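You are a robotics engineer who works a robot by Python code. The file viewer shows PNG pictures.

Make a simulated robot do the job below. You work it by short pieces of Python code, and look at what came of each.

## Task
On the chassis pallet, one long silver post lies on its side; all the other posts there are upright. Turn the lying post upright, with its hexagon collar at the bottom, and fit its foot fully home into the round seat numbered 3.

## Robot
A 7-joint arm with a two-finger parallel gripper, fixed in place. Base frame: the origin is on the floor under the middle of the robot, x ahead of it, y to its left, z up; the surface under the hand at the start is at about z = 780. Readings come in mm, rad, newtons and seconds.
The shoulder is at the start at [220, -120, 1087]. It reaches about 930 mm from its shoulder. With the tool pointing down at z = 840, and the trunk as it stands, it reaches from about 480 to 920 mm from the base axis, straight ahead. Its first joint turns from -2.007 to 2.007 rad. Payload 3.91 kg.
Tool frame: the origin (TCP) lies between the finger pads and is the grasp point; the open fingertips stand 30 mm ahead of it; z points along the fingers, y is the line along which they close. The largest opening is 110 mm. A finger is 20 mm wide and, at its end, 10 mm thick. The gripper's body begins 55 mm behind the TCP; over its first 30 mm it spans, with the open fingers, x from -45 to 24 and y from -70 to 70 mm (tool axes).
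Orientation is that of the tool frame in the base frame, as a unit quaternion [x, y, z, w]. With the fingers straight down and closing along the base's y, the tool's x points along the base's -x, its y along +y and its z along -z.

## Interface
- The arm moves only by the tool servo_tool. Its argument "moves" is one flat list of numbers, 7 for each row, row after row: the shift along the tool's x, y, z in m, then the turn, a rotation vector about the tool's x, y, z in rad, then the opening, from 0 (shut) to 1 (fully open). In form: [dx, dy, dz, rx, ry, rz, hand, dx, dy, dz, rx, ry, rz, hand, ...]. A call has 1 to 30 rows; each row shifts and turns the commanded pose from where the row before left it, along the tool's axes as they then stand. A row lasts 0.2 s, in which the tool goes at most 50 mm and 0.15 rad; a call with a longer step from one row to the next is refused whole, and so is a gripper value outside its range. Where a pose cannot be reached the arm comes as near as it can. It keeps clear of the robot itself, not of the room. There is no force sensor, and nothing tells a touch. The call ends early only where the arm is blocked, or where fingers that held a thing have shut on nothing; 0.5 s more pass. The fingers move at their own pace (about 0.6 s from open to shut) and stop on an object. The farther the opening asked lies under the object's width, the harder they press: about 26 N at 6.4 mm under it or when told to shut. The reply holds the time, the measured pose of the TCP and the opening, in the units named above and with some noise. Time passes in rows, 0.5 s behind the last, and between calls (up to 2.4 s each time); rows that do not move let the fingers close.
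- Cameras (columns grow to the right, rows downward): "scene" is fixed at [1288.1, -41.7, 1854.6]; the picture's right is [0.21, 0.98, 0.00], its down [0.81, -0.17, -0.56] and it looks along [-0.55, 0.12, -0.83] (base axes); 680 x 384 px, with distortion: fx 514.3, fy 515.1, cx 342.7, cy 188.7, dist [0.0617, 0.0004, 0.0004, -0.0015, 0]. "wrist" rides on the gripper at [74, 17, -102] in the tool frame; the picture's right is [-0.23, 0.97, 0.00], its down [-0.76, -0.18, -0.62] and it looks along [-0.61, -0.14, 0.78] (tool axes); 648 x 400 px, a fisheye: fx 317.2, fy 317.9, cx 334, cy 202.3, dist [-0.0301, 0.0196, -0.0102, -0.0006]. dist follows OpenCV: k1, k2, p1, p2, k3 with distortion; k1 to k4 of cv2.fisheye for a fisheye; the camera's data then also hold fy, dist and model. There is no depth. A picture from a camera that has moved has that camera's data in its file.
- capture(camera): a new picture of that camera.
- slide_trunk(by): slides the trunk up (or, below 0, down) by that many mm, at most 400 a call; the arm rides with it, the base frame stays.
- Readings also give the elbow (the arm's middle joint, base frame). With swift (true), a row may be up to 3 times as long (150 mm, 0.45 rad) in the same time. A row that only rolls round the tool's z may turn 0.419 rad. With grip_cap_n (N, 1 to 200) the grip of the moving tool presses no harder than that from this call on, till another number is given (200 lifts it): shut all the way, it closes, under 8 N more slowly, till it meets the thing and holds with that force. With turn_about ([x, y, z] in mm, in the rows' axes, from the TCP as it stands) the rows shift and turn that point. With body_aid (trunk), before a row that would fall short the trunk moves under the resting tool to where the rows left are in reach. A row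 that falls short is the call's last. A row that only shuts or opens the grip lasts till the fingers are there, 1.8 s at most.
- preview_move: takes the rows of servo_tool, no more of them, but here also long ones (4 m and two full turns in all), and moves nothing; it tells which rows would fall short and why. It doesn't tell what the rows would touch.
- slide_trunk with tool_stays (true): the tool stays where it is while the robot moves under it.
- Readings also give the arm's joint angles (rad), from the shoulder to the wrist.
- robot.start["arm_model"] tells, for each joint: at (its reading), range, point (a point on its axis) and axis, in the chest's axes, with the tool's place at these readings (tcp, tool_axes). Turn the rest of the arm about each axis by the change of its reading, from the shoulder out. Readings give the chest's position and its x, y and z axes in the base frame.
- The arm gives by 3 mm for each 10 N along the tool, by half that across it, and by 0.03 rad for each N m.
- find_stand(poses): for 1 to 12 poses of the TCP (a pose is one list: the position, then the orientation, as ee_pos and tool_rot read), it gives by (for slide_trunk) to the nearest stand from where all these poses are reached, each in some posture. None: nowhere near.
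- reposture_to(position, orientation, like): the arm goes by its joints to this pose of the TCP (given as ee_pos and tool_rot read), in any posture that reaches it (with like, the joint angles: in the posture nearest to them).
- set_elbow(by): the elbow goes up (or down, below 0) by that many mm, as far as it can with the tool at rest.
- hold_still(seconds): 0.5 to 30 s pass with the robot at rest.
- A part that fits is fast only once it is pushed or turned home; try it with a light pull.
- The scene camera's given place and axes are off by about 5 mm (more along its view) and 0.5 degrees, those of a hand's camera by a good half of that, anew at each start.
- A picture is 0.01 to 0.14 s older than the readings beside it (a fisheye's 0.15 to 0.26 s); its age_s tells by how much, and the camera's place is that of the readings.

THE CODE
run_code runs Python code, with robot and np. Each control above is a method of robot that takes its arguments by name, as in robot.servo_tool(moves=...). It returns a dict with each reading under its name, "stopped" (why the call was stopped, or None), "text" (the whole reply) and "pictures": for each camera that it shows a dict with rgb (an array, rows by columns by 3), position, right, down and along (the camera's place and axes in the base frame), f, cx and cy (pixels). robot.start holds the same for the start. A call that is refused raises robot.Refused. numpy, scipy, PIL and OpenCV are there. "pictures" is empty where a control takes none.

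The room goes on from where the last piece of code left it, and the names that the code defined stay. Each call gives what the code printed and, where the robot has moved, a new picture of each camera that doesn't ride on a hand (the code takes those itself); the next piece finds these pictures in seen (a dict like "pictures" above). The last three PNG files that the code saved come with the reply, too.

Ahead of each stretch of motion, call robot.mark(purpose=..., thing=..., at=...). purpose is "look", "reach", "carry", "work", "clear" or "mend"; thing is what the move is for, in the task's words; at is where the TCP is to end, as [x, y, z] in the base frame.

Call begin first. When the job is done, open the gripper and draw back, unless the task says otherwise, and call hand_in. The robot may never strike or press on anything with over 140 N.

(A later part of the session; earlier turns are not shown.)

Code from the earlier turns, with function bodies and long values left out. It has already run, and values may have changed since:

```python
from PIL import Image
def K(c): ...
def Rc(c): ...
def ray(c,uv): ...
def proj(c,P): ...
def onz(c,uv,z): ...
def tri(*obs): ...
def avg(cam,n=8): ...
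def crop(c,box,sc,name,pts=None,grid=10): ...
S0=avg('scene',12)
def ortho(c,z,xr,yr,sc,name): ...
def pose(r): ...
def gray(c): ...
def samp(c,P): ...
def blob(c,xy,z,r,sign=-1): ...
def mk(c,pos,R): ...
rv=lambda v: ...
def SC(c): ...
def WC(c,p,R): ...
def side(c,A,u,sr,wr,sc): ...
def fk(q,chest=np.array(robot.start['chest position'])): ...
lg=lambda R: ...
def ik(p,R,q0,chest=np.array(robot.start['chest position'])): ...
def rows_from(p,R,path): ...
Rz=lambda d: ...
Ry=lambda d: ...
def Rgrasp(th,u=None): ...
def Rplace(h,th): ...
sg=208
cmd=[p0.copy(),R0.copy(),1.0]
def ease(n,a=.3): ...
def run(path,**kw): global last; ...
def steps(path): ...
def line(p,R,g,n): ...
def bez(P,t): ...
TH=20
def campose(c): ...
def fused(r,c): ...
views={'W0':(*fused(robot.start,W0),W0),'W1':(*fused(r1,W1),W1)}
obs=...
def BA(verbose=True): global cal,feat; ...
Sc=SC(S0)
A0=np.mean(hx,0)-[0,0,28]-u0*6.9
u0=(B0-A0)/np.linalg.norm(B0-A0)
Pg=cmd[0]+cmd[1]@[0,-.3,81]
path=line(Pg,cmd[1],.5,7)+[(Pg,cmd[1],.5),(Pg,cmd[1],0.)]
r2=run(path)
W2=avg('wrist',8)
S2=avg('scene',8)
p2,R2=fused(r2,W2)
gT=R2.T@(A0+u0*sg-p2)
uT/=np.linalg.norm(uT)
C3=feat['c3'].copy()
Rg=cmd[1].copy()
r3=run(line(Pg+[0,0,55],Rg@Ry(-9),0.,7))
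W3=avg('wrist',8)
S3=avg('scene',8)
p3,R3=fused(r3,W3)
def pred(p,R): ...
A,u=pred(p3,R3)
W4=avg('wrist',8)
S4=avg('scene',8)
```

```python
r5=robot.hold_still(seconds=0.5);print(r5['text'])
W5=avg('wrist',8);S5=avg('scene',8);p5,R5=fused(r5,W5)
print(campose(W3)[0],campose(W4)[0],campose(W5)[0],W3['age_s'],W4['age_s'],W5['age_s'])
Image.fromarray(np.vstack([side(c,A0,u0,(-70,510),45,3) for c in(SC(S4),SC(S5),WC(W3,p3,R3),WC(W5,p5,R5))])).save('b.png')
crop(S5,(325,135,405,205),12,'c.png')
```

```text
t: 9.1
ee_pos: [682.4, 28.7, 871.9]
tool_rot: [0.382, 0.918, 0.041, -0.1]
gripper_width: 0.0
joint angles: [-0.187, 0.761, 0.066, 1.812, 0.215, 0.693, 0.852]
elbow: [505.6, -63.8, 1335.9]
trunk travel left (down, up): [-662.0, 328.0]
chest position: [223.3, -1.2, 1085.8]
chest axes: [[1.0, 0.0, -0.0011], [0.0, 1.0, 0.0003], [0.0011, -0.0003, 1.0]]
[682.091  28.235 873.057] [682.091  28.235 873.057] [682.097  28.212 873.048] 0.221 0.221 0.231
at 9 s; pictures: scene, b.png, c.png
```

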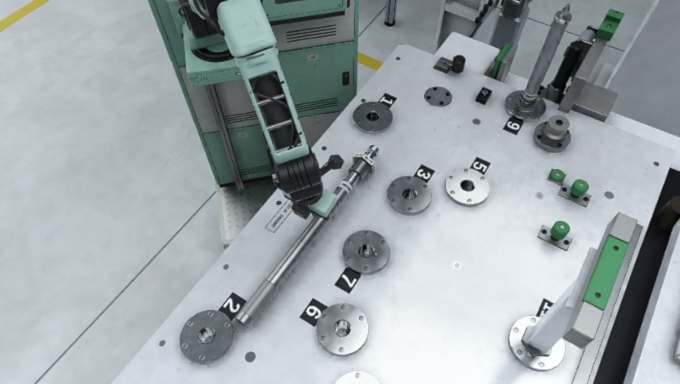

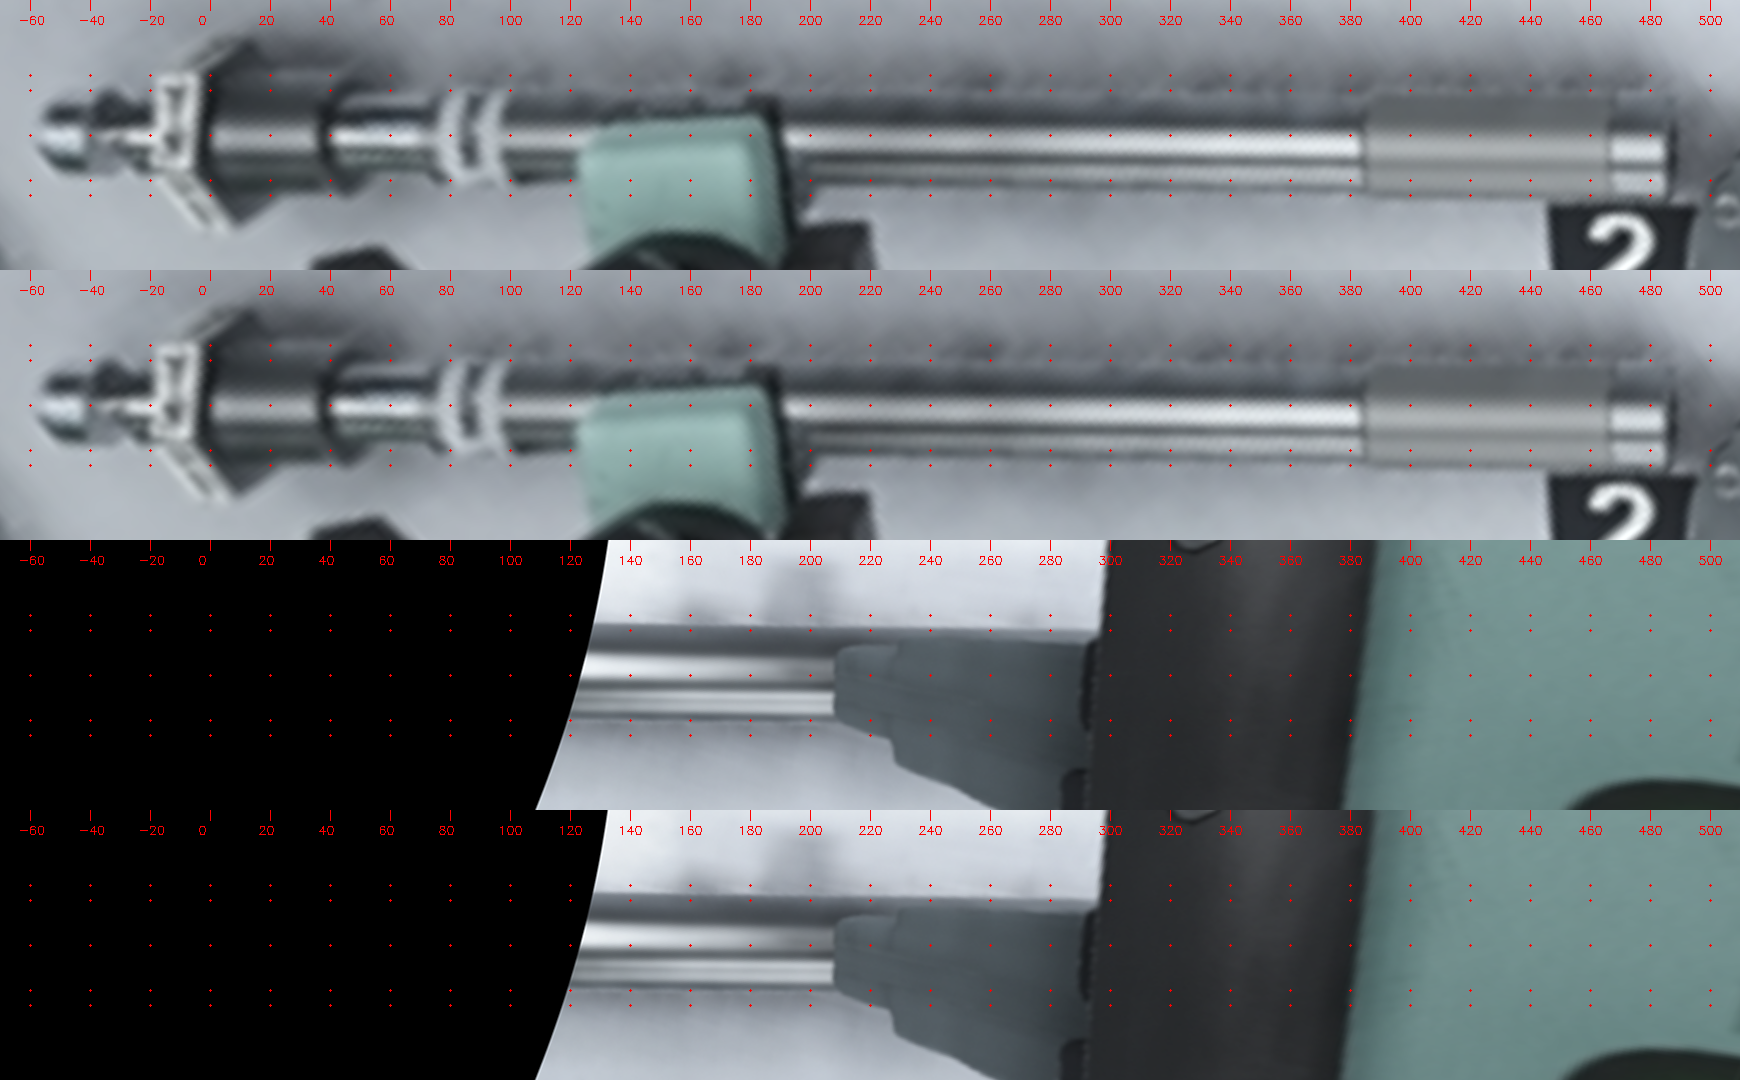

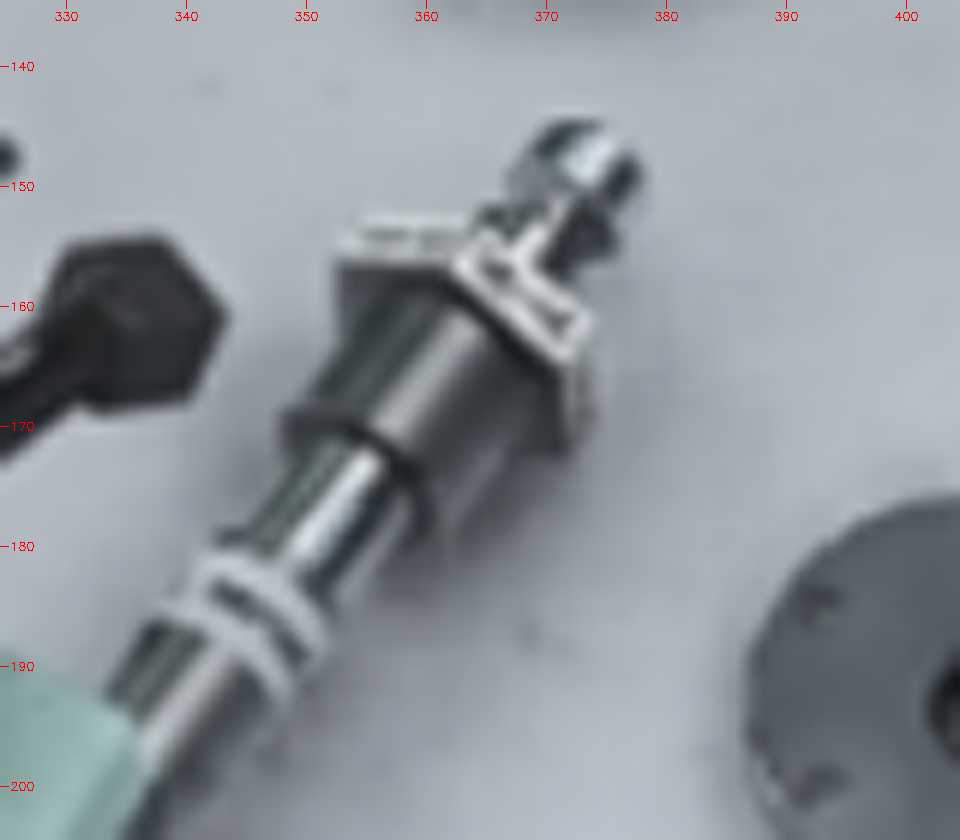

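```python
def sw2z(c,A,u,s_,w_,z):
    n=np.cross(u,c['position']-A);n/=np.linalg.norm(n);P=A+u*s_+n*w_;d=P-c['position'];return c['position']+d*(z-c['position'][2])/d[2]
ZT=cal[12]
B1=sw2z(Sc,A0,u0,486.5,3.9,ZT+17);M1=sw2z(Sc,A0,u0,44,-.3,812.8);u1=(B1-M1)/np.linalg.norm(B1-M1);A1=M1-45*u1;print(A1,B1,u1,np.linalg.norm(B1-A1))
Image.fromarray(np.vstack([side(c,A1,u1,(-70,510),45,3) for c in(SC(S5),WC(W5,p5,R5))]+[side(SC(S5),A1,u1,(336,510),30,10)])).save('b.png')
h1=np.degrees(np.arctan2(u1[1],u1[0]));ph1=np.degrees(np.arcsin(u1[2]));print(h1,ph1)
def erect(ph,h,sg_,zg=11,th=0,rh=32.3):
    # post pose while pivoting on collar corner, then on the foot's rim
    def uv_(ph,h):
        e=Rz(h)[:,0];a=np.radians(ph);return e*np.cos(a)+np.array([0,0,np.sin(a)]),e*np.sin(a)-np.array([0,0,np.cos(a)])
    piv=[(0,rh),(-44,15),(-47,12)];u,d=uv_(ph1,h1);K_=A1+d*rh;k=0
    while k<2:
        (s0,r0),(s1,r1_)=piv[k],piv[k+1];pt=np.degrees(np.arctan2(r0-r1_,s0-s1))
        if ph<pt:break
        K_=K_-Rz(h1)[:,0]*np.hypot(s0-s1,r0-r1_);k+=1
    u,d=uv_(ph,h);A=K_-u*piv[k][0]-d*piv[k][1]
    R=np.c_[-u,np.cross(d,-u),d]@Ry(th);return A+u*sg_-R[:,2]*zg,R
ch=np.array(r5['chest position']);q5=np.array(r5['joint angles'])
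for hf in(-30,-15,0,15,30):
    q,e=ik(*erect(ph1,h1,371),q5,ch);print('hf',hf,q,round(e,1))
    for i,ph in enumerate(np.linspace(0,90,19)):
        t=np.clip((ph-20)/70,0,1);h=h1+(hf-h1)*t*t*(3-2*t);p,R=erect(ph,h,371);q,e=ik(p,R,q,ch)
        if i%6==0 and i: print('   ',ph,p,q,round(e,1),fk(q,ch)[2][3])
for hf in(-30,-15,0,15,30):
    P=[(*erect(ph1,h1,371),0)]
    for ph in np.linspace(0,90,19):
        t=np.clip((ph-20)/70,0,1);P.append((*erect(ph,h1+(hf-h1)*t*t*(3-2*t),371),0))
    Rf=Rplace(max(hf,25),0);P+=[(C3+[0,0,371+60]-Rf[:,2]*11,Rf,0),(C3+[0,0,365]-Rf[:,2]*11,Rf,0)]
    pv=robot.preview_move(moves=rows_from(p5,R5,P));print(hf,pv['text'])
print({k:v for k,v in pv.items() if k!='pictures'})
```

```text
[532.929 179.825 814.264] [ 870.362 -168.544  798.476] [ 0.695 -0.718 -0.033] 485.2535711054249
-45.913588806658325 -1.8644443836563078
hf -30 [-0.087  0.989 -0.054  1.505  0.111  0.673  0.77 ] 0.0
    30.0 [ 744.109  -30.54  1011.998] [-0.822  0.573 -0.625  1.873 -0.267  0.555  1.314] 0.0 [ 396.834   33.933 1390.384]
    60.0 [ 648.81   105.746 1155.48 ] [-1.716  0.525 -1.11   1.947 -0.778  0.835  1.87 ] 0.0 [ 226.055   87.263 1408.022]
    90.0 [ 476.434  229.087 1199.981] [-1.955  0.536 -0.713  1.932 -1.142  1.531  2.299] 0.0 [ 162.839   91.607 1399.595]
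hf -15 [-0.087  0.989 -0.054  1.505  0.111  0.673  0.77 ] 0.0
    30.0 [ 747.637  -26.964 1011.998] [-0.816  0.577 -0.616  1.861 -0.266  0.556  1.303] 0.0 [ 398.557   34.229 1389.237]
    60.0 [ 664.574  131.255 1155.48 ] [-1.712  0.529 -1.108  1.941 -0.826  0.703  1.824] 0.0 [ 226.484   88.813 1407.007]
    90.0 [ 474.136  223.54  1199.981] [-1.955  0.379 -0.614  2.129 -1.381  1.449  2.424] 0.0 [ 178.663   44.483 1429.267]
hf 0 [-0.087  0.989 -0.054  1.505  0.111  0.673  0.77 ] 0.0
    30.0 [ 751.113  -23.337 1011.998] [-0.81   0.581 -0.607  1.85  -0.265  0.556  1.292] 0.0 [ 400.263   34.53  1388.083]
    60.0 [ 676.107  158.935 1155.48 ] [-1.714  0.538 -1.114  1.935 -0.863  0.566  1.775] 0.0 [ 225.919   91.381 1405.317]
    90.0 [ 473.352  217.587 1199.981] [-1.955  0.235 -0.574  2.317 -1.642  1.364  2.534] 0.0 [ 196.146   -2.217 1449.82 ]
hf 15 [-0.087  0.989 -0.054  1.505  0.111  0.673  0.77 ] 0.0
    30.0 [ 754.536  -19.661 1011.998] [-0.805  0.586 -0.598  1.838 -0.264  0.556  1.281] 0.0 [ 401.955   34.835 1386.922]
    60.0 [ 683.119  188.091 1155.48 ] [-1.721  0.552 -1.129  1.93  -0.883  0.422  1.717] 0.0 [ 223.948   95.466 1402.573]
    90.0 [ 474.136  211.634 1199.981] [-1.955  0.099 -0.598  2.485 -1.952  1.276  2.637] 0.0 [ 216.004  -49.345 1462.855]
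hf 30 [-0.087  0.989 -0.054  1.505  0.111  0.673  0.77 ] 0.0
    30.0 [ 757.906  -15.935 1011.998] [-0.8    0.59  -0.589  1.826 -0.263  0.557  1.27 ] 0.0 [ 403.63    35.145 1385.753]
    60.0 [ 685.433  217.988 1155.48 ] [-1.734  0.572 -1.153  1.924 -0.87   0.272  1.634] 0.0 [ 220.764  100.82  1398.837]
    90.0 [ 476.434  206.087 1199.981] [-1.955 -0.02  -0.694  2.566 -2.29   1.148  2.7  ] 15.3 [ 236.425  -92.137 1468.348]
-30 every row is in reach
-15 every row is in reach
0 every row is in reach
15 every row is in reach
30 would fall short: row 20 (row 20: joint 4 at its end (1 is at the shoulder); short by 18.0 mm and 0.052 rad; another posture of the arm reaches the last pose; with body_aid the robot looks for a place from which the rows are in reach)
{'stopped': None, 'text': 'would fall short: row 20 (row 20: joint 4 at its end (1 is at the shoulder); short by 18.0 mm and 0.052 rad; another posture of the arm reaches the last pose; with body_aid the robot looks for a place from which the rows are in reach)', 'would fall short': 'row 20 (row 20: joint 4 at its end (1 is at the shoulder); short by 18.0 mm and 0.052 rad; another posture of the arm reaches the last pose; with body_aid the robot looks for a place from which the rows are in reach)'}
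at 9 s; pictures: scene, b.png
```

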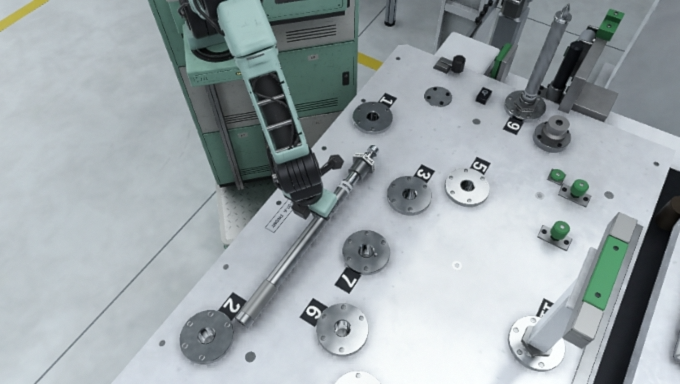

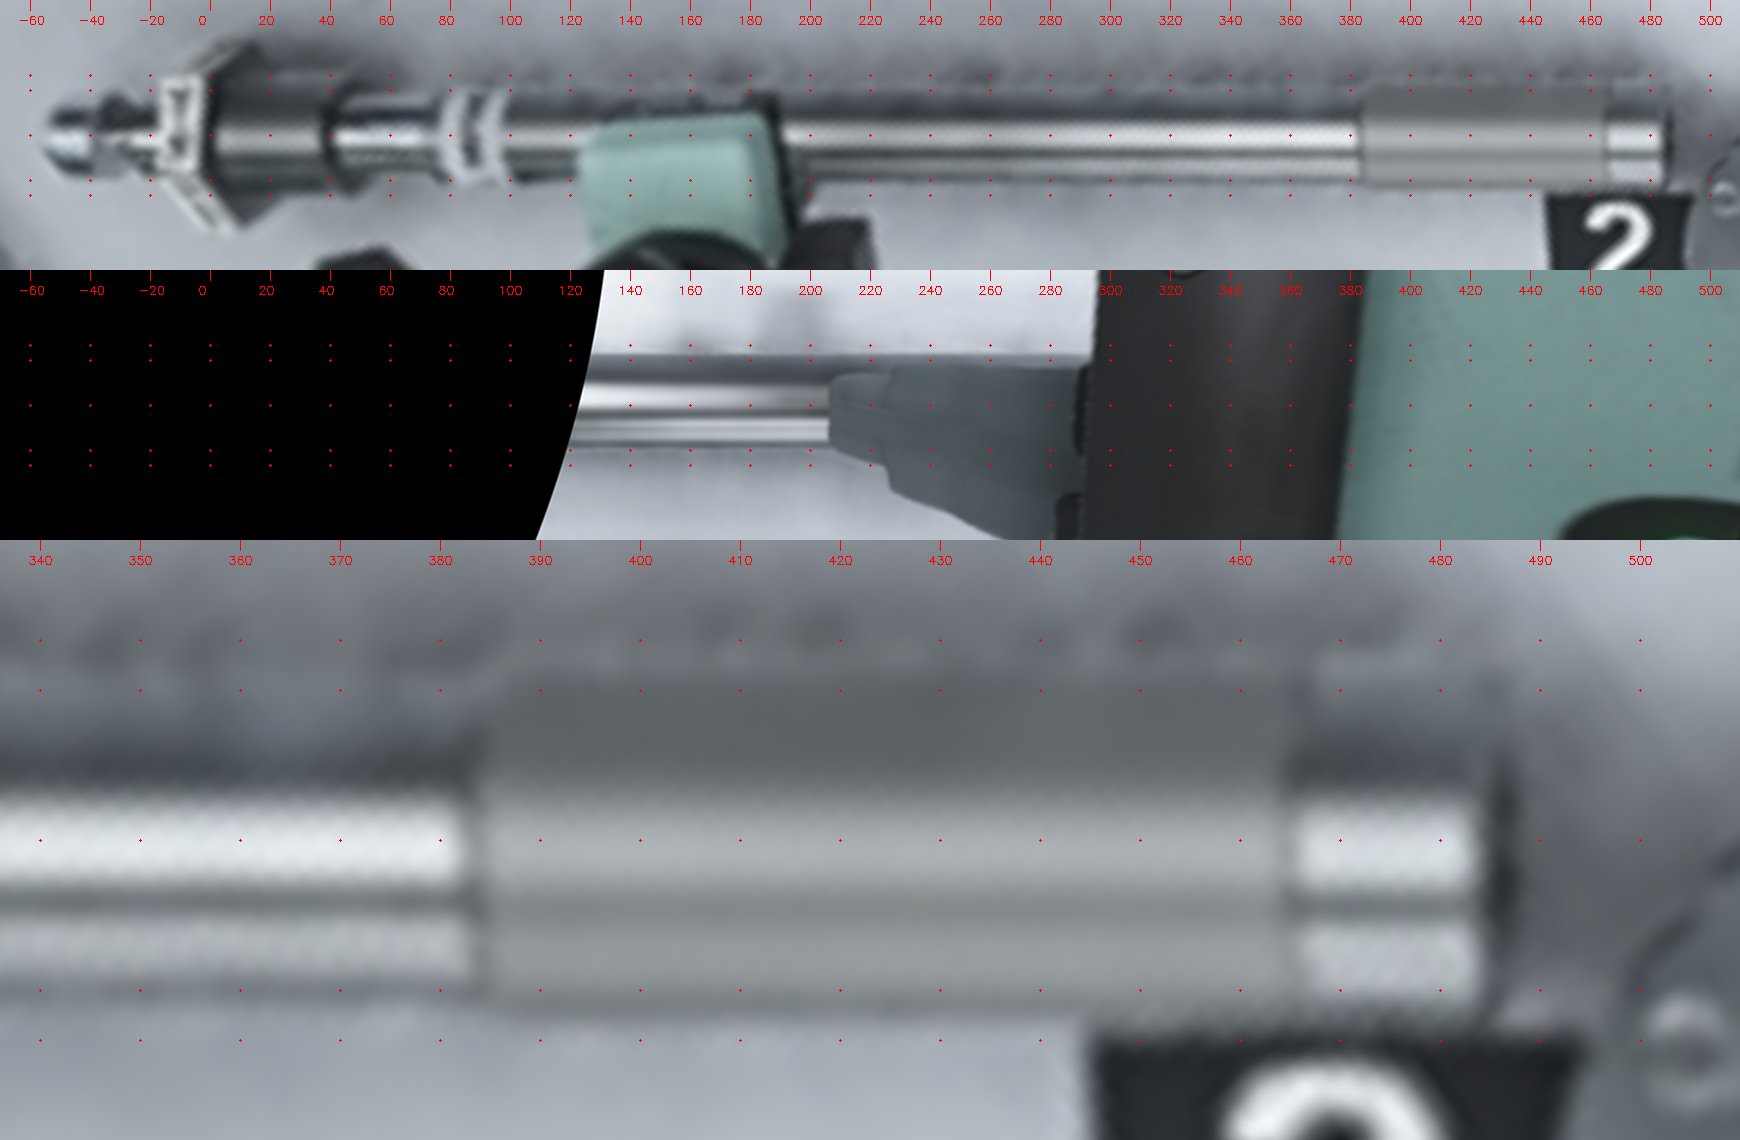

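```python
cmd[:]=[*pose(r5),0.];cmd[1]=R5.copy()
sg=371
Pg,Rg=erect(ph1,h1,sg,zg=12);print(Pg,Pg[2]-30.3-ZT)
robot.mark(purpose='mend',thing='the lying silver post, gripped anew under its sleeve',at=[float(v) for v in Pg])
Ppre=Pg-Rg[:,2]*40;a,A_=cmd[0].copy(),cmd[1].copy()
path=[(bez([a,Ppre+[0,0,25]-u1*25,Ppre],t),A_@rv(t*lg(A_.T@Rg)),min(.58,.15+t*1.2)) for t in ease(8)]
print(steps(path))
r6=run(path)
W6=avg('wrist',8);S6=avg('scene',8);p6,R6=fused(r6,W6);print(p6-cmd[0],1e3*lg(cmd[1].T@R6))
crop(W6,(0,0,648,400),2.5,'a.png',proj(WC(W6,p6,R6),[feat[n] for n in feat]),grid=50)
Image.fromarray(side(WC(W6,p6,R6),A1,u1,(290,460),40,9)).save('b.png')
print('post in tool',R6.T@(A1+u1*sg-p6),R6.T@u1)
```

```text
[791.184 -86.801 814.187] 2.4108814774773464
(np.float64(33.827748878394715), np.float64(0.029479967196567026))
t: 11.1
ee_pos: [789.3, -88.4, 854.8]
tool_rot: [0.388, 0.921, 0.007, -0.015]
gripper_width: 63.5
joint angles: [-0.087, 0.909, -0.059, 1.52, 0.106, 0.737, 0.768]
elbow: [540.9, -94.7, 1292.1]
joints allow a turn about the tool's z of: [2.793, -4.538]
trunk travel left (down, up): [-662.0, 328.0]
chest position: [223.4, -1.4, 1085.8]
chest axes: [[1.0, -0.0001, -0.0012], [0.0001, 1.0, 0.0005], [0.0012, -0.0005, 1.0]]
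stopped None dp [-2.79  -0.665  0.634] dr(mrad) [ 1.275 -0.511  3.89 ]
[-2.498 -0.985  0.717] [-1.693  1.283 -2.178]
post in tool [-1.126  2.388 52.686] [-1.    -0.002 -0.001]
at 11 s; pictures: scene, a.png, b.png
```

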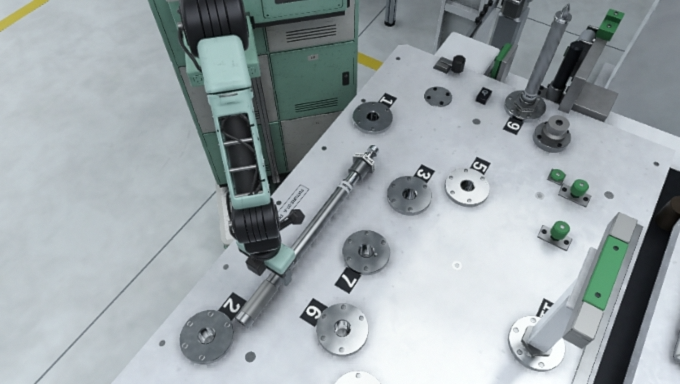

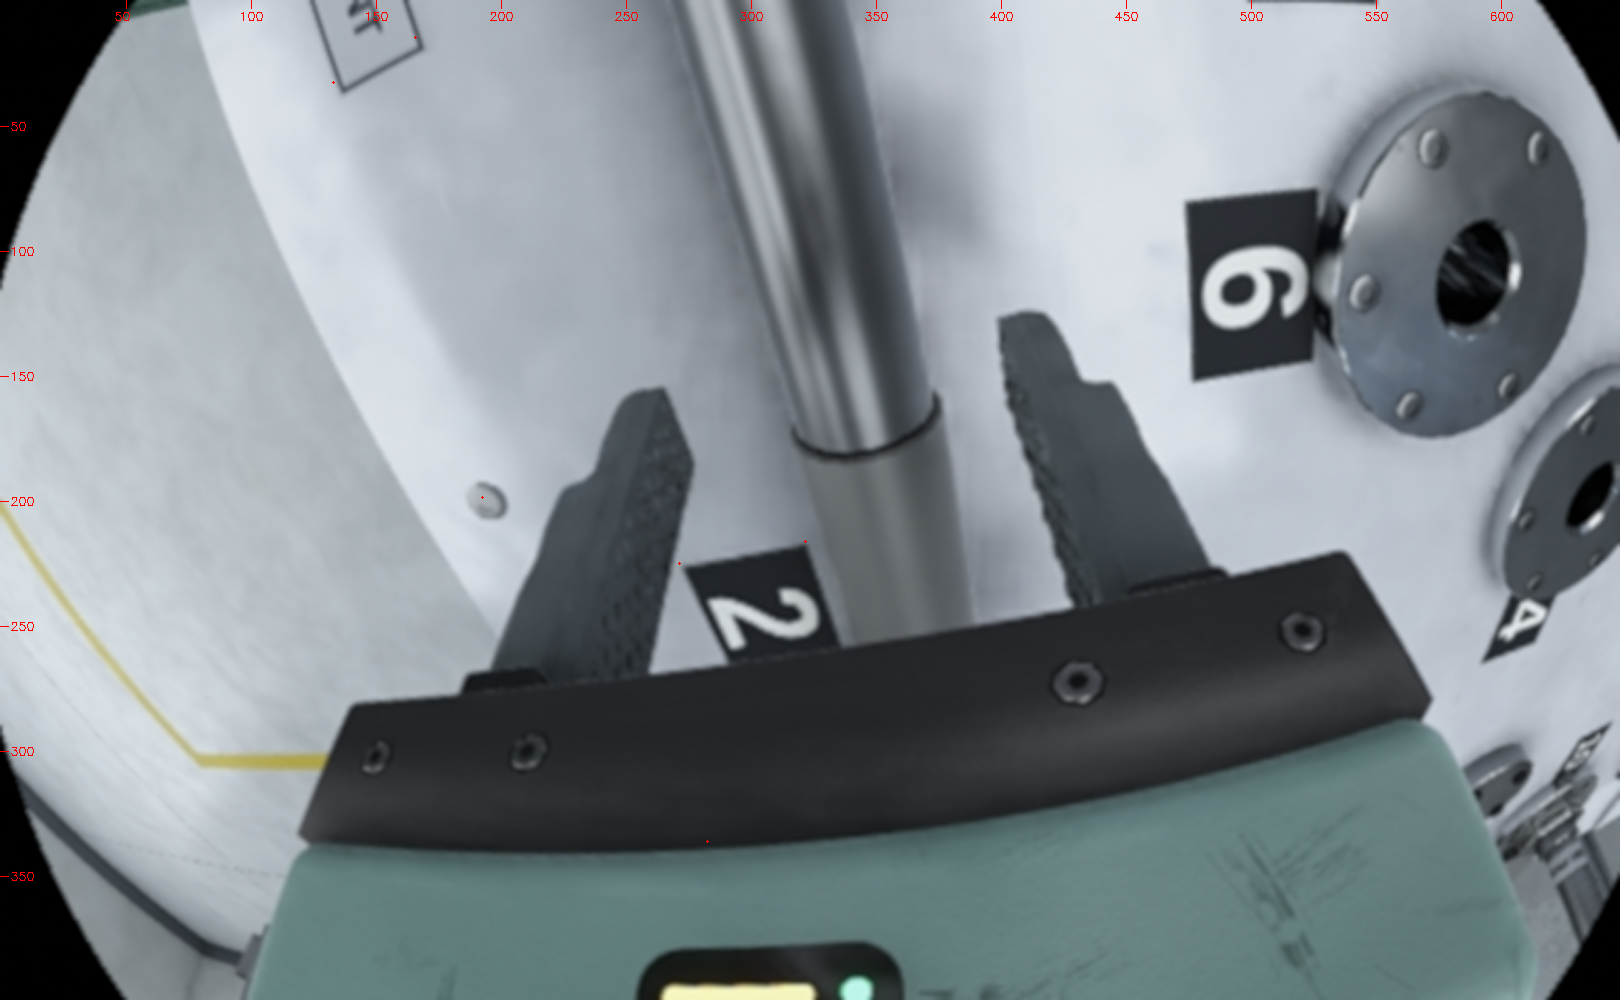

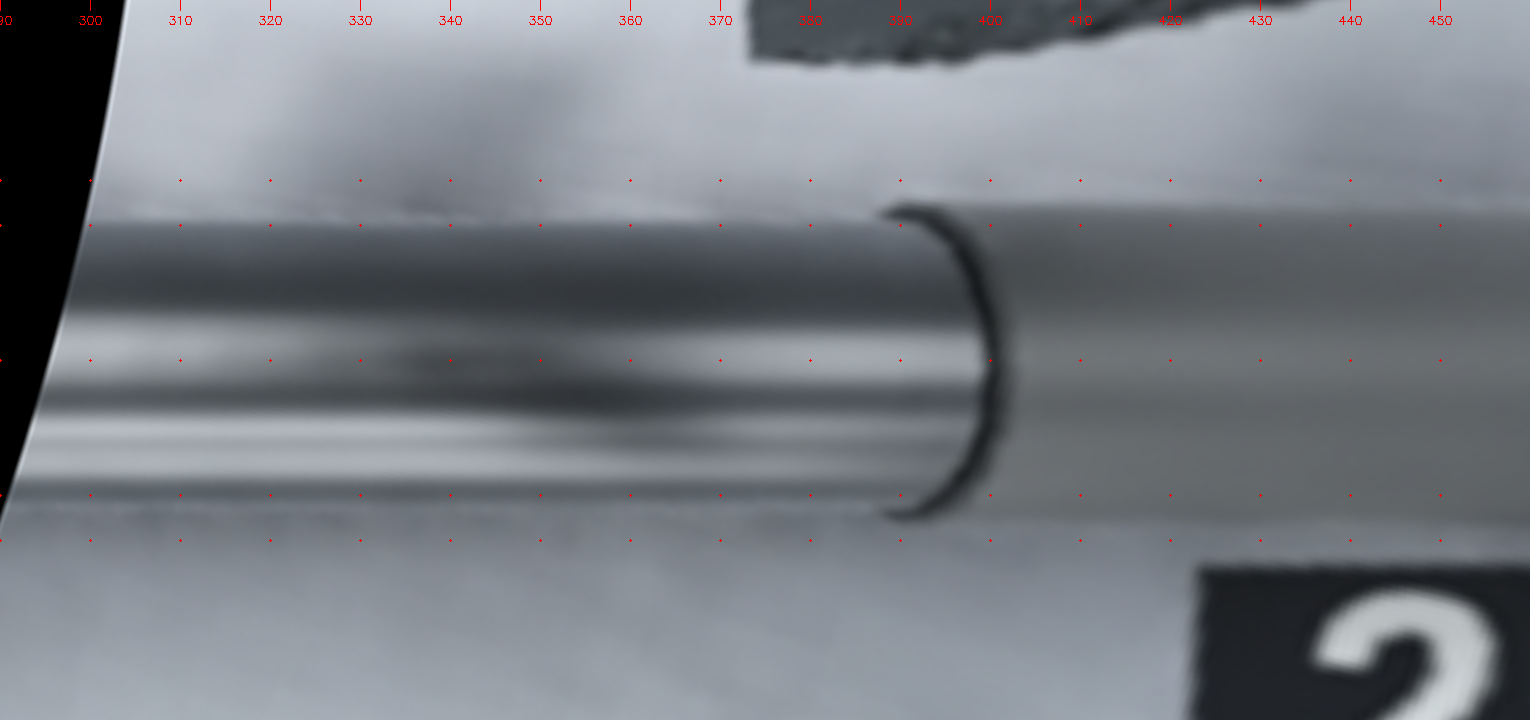

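```python
views['W6']=(p6,R6,W6);views['W5']=(p5,R5,W5)
obs+=[('W6',n,np.array(v),.6) for n,v in {'f2':(169.1,18.7),'f3':(136.7,36.7),'d3':(194.3,199.5),'l20':(272.7,226.3),'l21':(322.3,217.1),'l60':(473.5,79.9),'l61':(476.7,151.9)}.items()]
obs+=[('S','l60',np.array((313.2,297.8)),.4),('S','l61',np.array((298.5,316.2)),.4)]
obs+=[('W5',n,np.array(v)/2-.5,.7) for n,v in {'f0':(332,131),'f1':(390,106),'f2':(511,466),'f3':(455,477),'d2':(363,321),'c7':(1041,199)}.items()]
cal_old=cal.copy()
cams,T=BA()
pt,Rt=T['W6'];print('tcp above plate',pt[2]-cal[12]);print(pt,cmd[0])
```

```text
cost 30.604676875904257 104
[ -8.105  -0.344  -5.082  -4.612  -4.548 -10.752   1.715   0.522  -0.022  -0.502   0.734  -0.168 779.658 791.138 792.796]
[2.765 2.765 3.081 2.011 2.471 2.307 0.49  0.459 0.561 2.122 2.459 2.504 0.938 1.064 1.127]
[[-0.151 -0.2    0.167  0.069  0.724  1.016]
 [ 1.143 -0.362 -1.125 -1.003 -1.383 -1.218]
 [-0.533  0.893  0.995  0.668  1.367  0.353]
 [-0.159 -0.202 -0.076 -0.688  0.29   0.008]]
('S', 'd6', array([539.241, 194.999])) [0.427 2.27 ]
('S', 'l60', array([313.2, 297.8])) [-2.188 -1.184]
c3 [638.285 265.888 791.138] [0.854 0.772]
tcp above plate 76.22038972749817
[789.06  -87.828 855.878] [792.09  -87.735 854.166]
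at 11 s; pictures: none, as the robot has not moved
```

```python
# carry the post model over to the refined calibration
Sc_old=Sc;Sc=SC(S0);dz=cal[12]-ZT;ZT=cal[12];C3=feat['c3'].copy()
A1,B1=[onz(Sc,proj(Sc_old,X),X[2]+dz)[0] for X in(A1,B1)];u1=(B1-A1)/np.linalg.norm(B1-A1)
h1=np.degrees(np.arctan2(u1[1],u1[0]));ph1=np.degrees(np.arcsin(u1[2]));print(A1,B1,h1,ph1,np.linalg.norm(B1-A1))
Pg=cmd[0]+cmd[1]@[-7,2.0,43.3]
robot.mark(purpose='mend',thing='the lying silver post, gripped anew under its sleeve',at=[float(v) for v in Pg])
r7=run(line(Pg,cmd[1],.47,5)+[(Pg,cmd[1],.47),(Pg,cmd[1],0.)])
W7=avg('wrist',8);S7=avg('scene',8);p7,R7=fused(r7,W7);print(p7-cmd[0],campose(W7)[0]-cmd[0],1e3*lg(cmd[1].T@R7))
crop(W7,(0,0,648,400),2.5,'a.png',proj(WC(W7,p7,R7),[feat[n] for n in feat]),grid=50)
Image.fromarray(np.vstack([side(WC(W7,p7,R7),A1,u1,(290,464),40,10),side(SC(S7),A1,u1,(-70,510),45,3)])).save('b.png')
print('post in tool',R7.T@(A1+u1*sg-p7),R7.T@u1)
```

```text
[532.69  179.474 812.445] [ 871.995 -170.718  796.658] -45.90461572542323 -1.8544627143491437 487.8645351649022
t: 13.4
ee_pos: [796.0, -90.8, 812.0]
tool_rot: [0.389, 0.921, 0.007, -0.014]
gripper_width: 32.4
joint angles: [-0.079, 1.0, -0.056, 1.48, 0.112, 0.682, 0.759]
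elbow: [567.0, -96.3, 1260.9]
joints allow a turn about the tool's z of: [2.793, -4.538]
trunk travel left (down, up): [-662.0, 328.0]
chest position: [223.4, -1.4, 1085.8]
chest axes: [[1.0, 0.0, -0.0012], [0.0, 1.0, 0.0004], [0.0012, -0.0004, 1.0]]
stopped None dp [-1.414 -0.443  1.339] dr(mrad) [ 0.465 -2.339  2.034]
[-1.261 -0.809  1.876] [-1.109 -1.174  2.414] [-2.855 -0.596 -1.815]
post in tool [ 6.507 -0.912 12.31 ] [-1.    -0.002  0.   ]
at 13 s; pictures: scene, a.png, b.png
```

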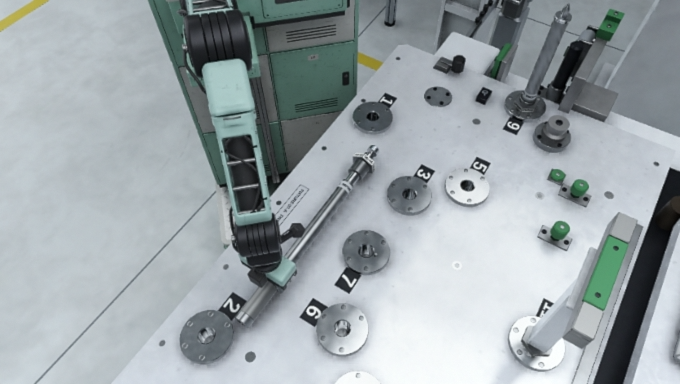

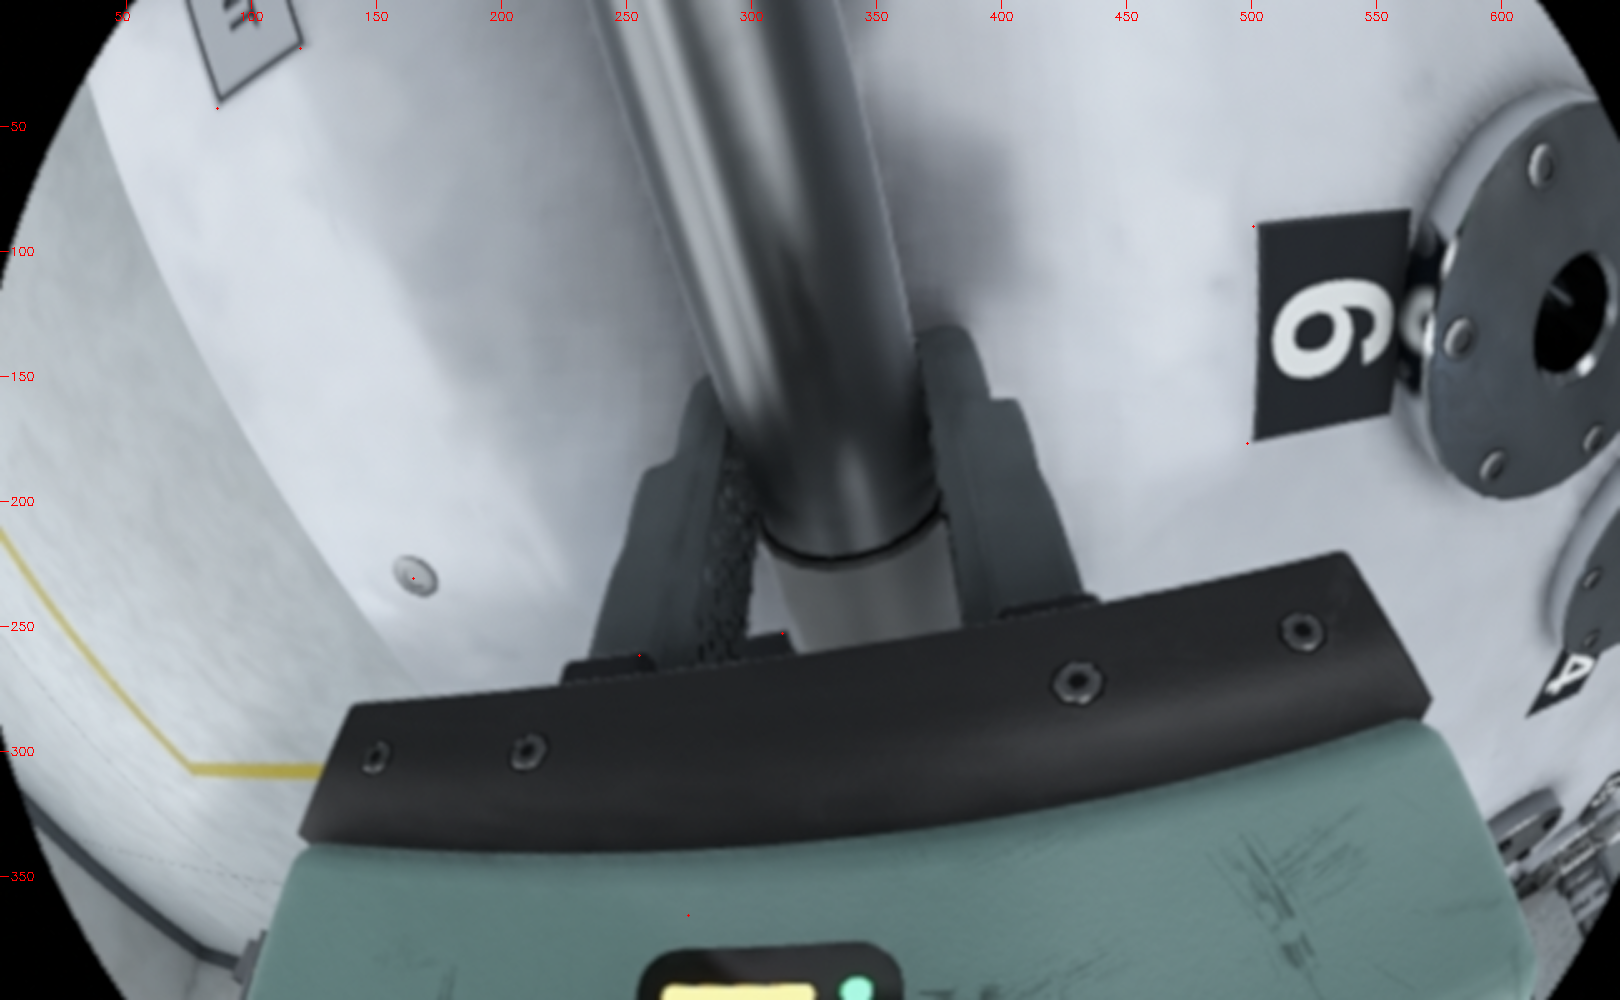

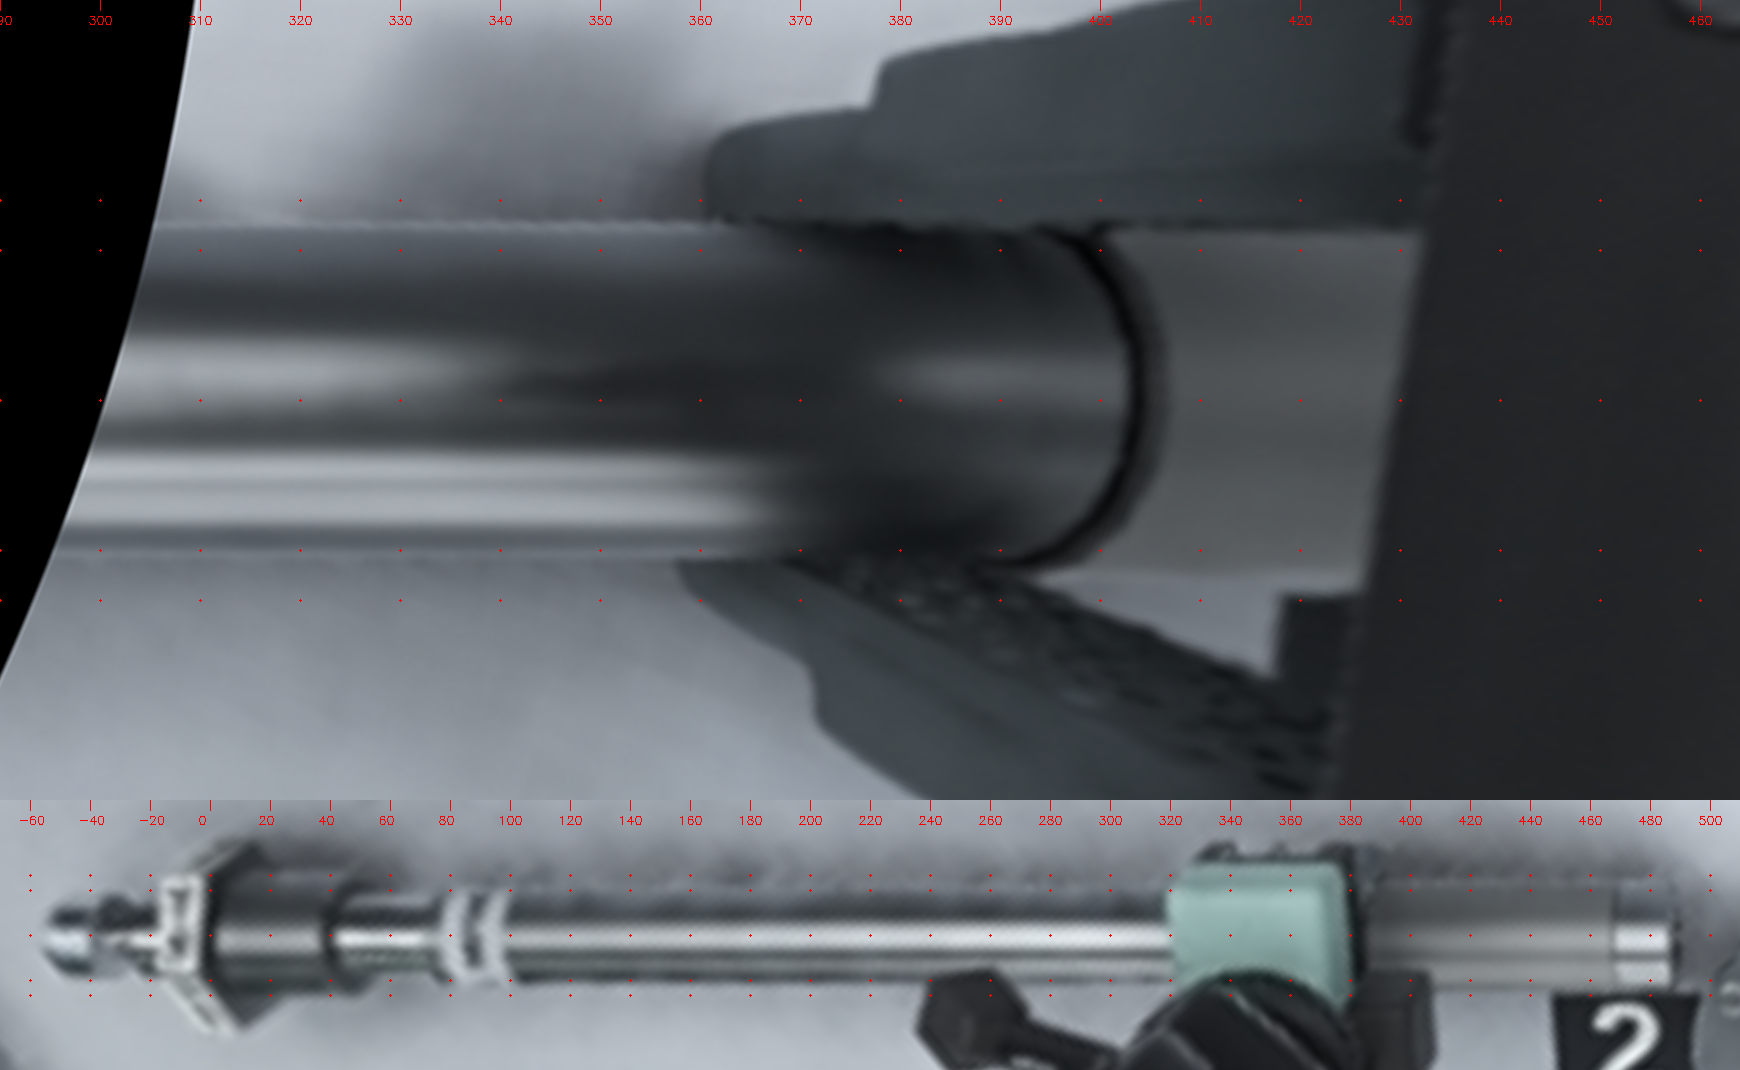

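```python
sg=377.5
Pg,Rg=cmd[0].copy(),cmd[1].copy();Pe0,Re0=erect(ph1,h1,sg,zg=12)
off=Pg-Pe0;print(off)
def arc(ph,h=None):
    p,R=erect(ph,h1 if h is None else h,sg,zg=12);return p+off,R@Re0.T@Rg
robot.mark(purpose='carry',thing='the silver post, raised upright and taken to seat 3',at=[float(v) for v in C3+[0,0,sg]-Rplace(25,0)[:,2]*12])
r8=run([(*arc(ph1+(3.5-ph1)*t),0.) for t in ease(7)])
def look(r,tag=''):
    W=avg('wrist',6);S=avg('scene',8);p,R=fused(r,W);print('dp',p-cmd[0],'cam',campose(W)[0]-cmd[0],'dr tool',1e3*lg(cmd[1].T@R),1e3*lg(cmd[1].T@campose(W)[1]));return W,S,p,R
W8,S8,p8,R8=look(r8)
gT=np.array([0,0,11.5]);uT=np.array([-1.,0,0])
def inhand(W,sr=(300,450)): return side(WC(W,np.zeros(3),np.eye(3)),gT-uT*sg,uT,sr,25,10)[:,:1500]
def pad(im,w=1740): return np.pad(im,((0,0),(0,w-im.shape[1]),(0,0)))
A,u=pred(p8,R8)
Image.fromarray(np.vstack([pad(inhand(W7)),pad(inhand(W8)),side(SC(S8),A,u,(-70,510),45,3)])).save('b.png')
```

```text
[ 1.906  1.419 -1.562]
t: 15.2
ee_pos: [793.0, -87.2, 845.7]
tool_rot: [0.389, 0.921, -0.013, 0.029]
gripper_width: 32.4
joint angles: [-0.157, 0.909, -0.122, 1.564, 0.077, 0.634, 0.82]
elbow: [539.8, -76.1, 1291.0]
joints allow a turn about the tool's z of: [2.793, -4.712]
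trunk travel left (down, up): [-662.0, 328.0]
chest position: [223.8, -1.4, 1085.7]
chest axes: [[1.0, 0.0, -0.0016], [0.0, 1.0, 0.0005], [0.0016, -0.0005, 1.0]]
stopped None dp [-1.182 -0.178 -0.164] dr(mrad) [-2.858 -0.826  2.024]
dp [-1.423 -0.644  0.248] cam [-1.664 -1.111  0.66 ] dr tool [ 0.014 -1.015 -0.8  ] [-1.242  0.598  0.504]
at 15 s; pictures: scene, b.png
```

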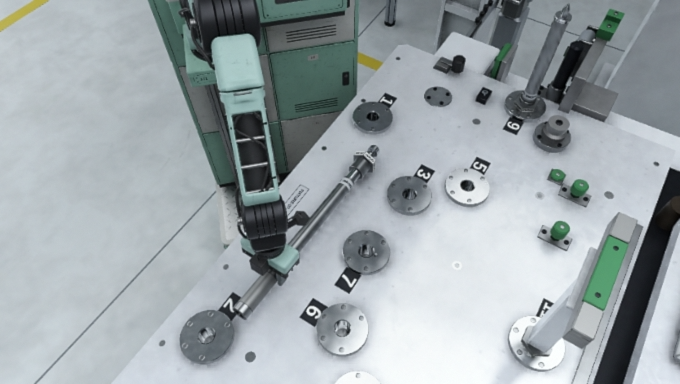

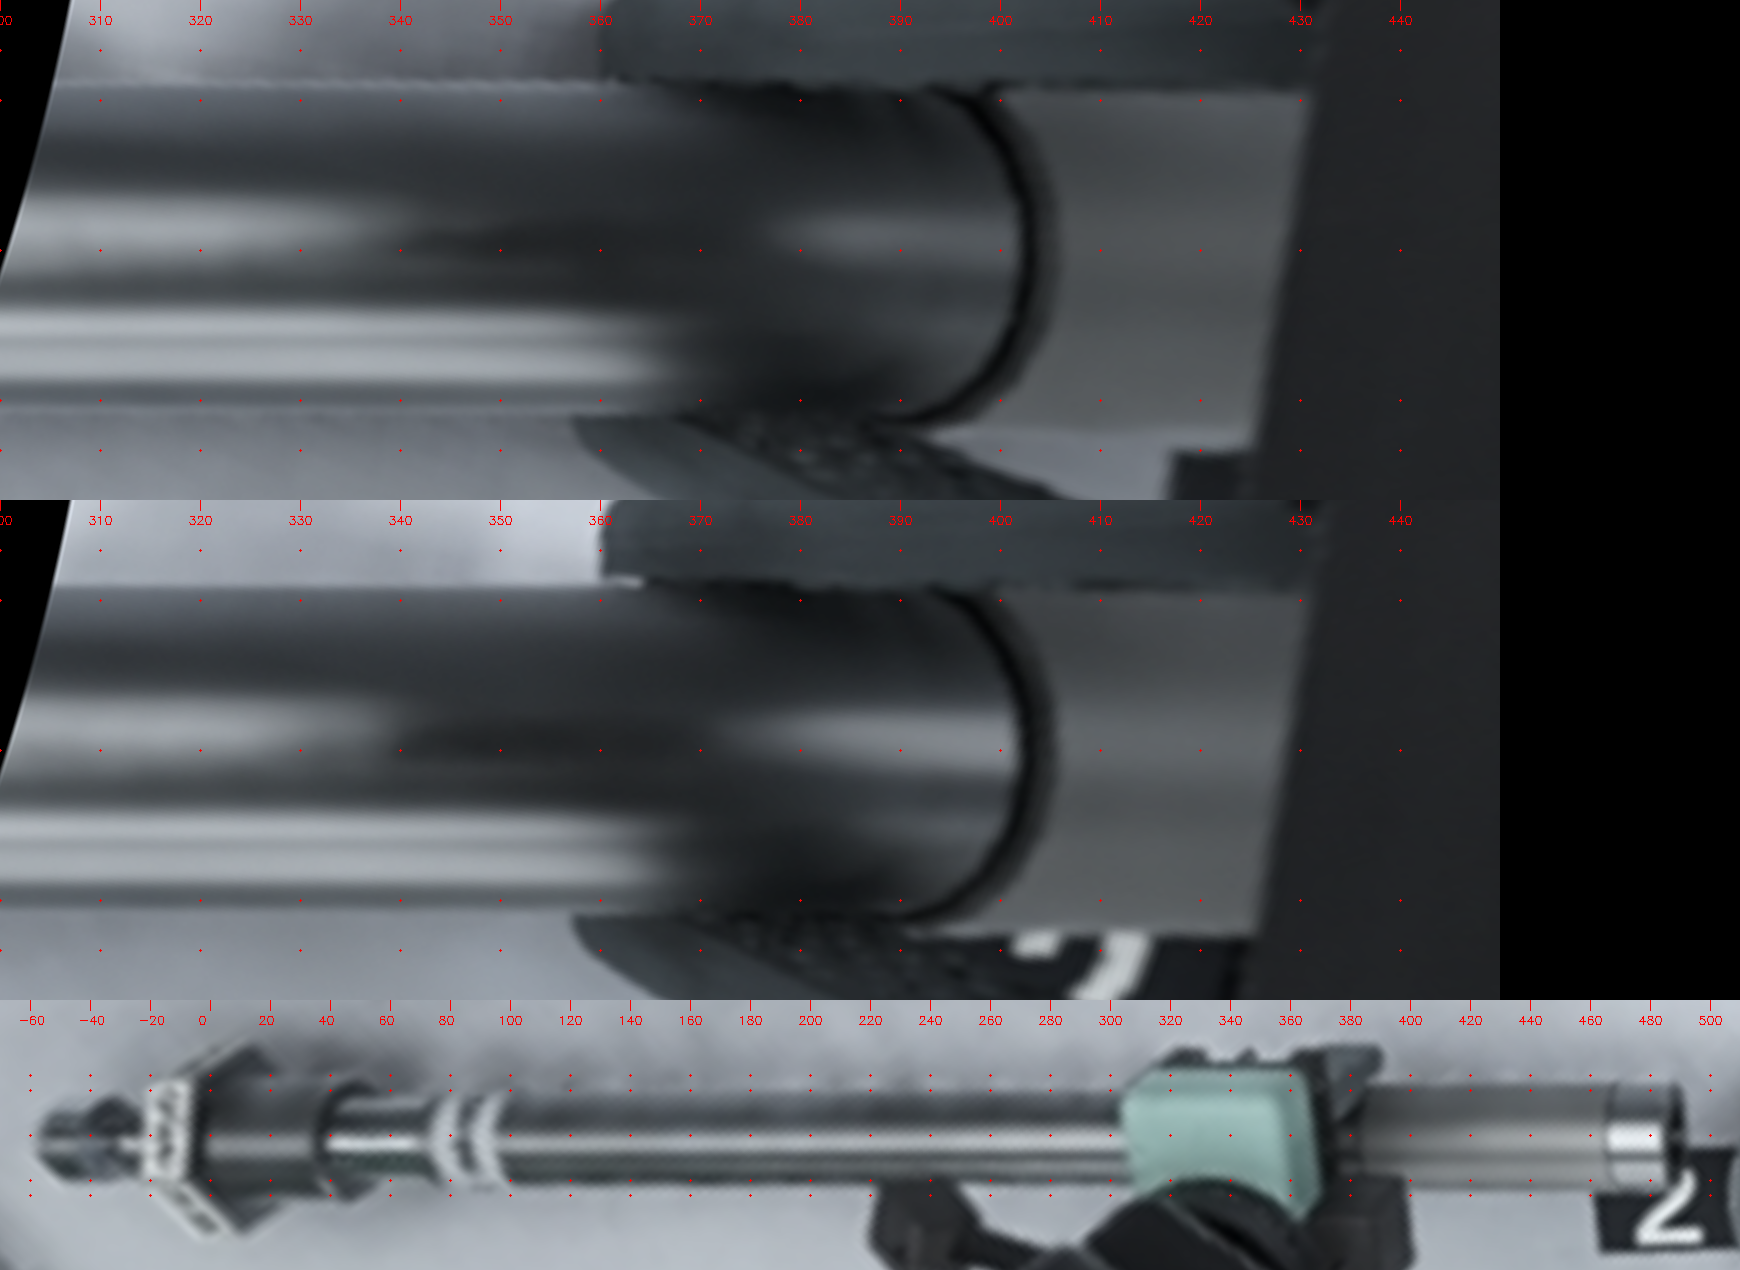

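```python
HF=-10
def hh(ph):
    t=np.clip((ph-30)/60,0,1);return h1+(HF-h1)*t*t*(3-2*t)
path=[(*arc(ph,hh(ph)),0.) for ph in 3.5+(45-3.5)*ease(18,.25)];print(steps(path))
r9=run(path)
W9,S9,p9,R9=look(r9)
A,u=pred(p9,R9)
Image.fromarray(np.vstack([pad(inhand(W8)),pad(inhand(W9)),side(SC(S9),A,u,(-70,510),45,3)])).save('b.png')
```

```text
(np.float64(21.499404971515677), np.float64(0.05223541599272222))
t: 19.0
ee_pos: [714.0, 35.2, 1097.6]
tool_rot: [0.319, 0.867, -0.131, 0.359]
gripper_width: 32.3
joint angles: [-1.279, 0.517, -0.918, 1.902, -0.538, 0.656, 1.592]
elbow: [310.7, 68.7, 1405.7]
joints allow a turn about the tool's z of: [1.396, -4.887]
trunk travel left (down, up): [-662.0, 328.0]
chest position: [223.4, -1.1, 1085.8]
chest axes: [[1.0, -0.0001, -0.0012], [0.0001, 1.0, 0.0002], [0.0012, -0.0002, 1.0]]
stopped None dp [-0.02  -0.298  1.862] dr(mrad) [ 1.846 -0.567 -0.964]
dp [-0.694 -0.834  1.899] cam [-1.368 -1.37   1.936] dr tool [-1.147  0.965  2.524] [-1.72   1.168  3.112]
at 19 s; pictures: scene, b.png
```

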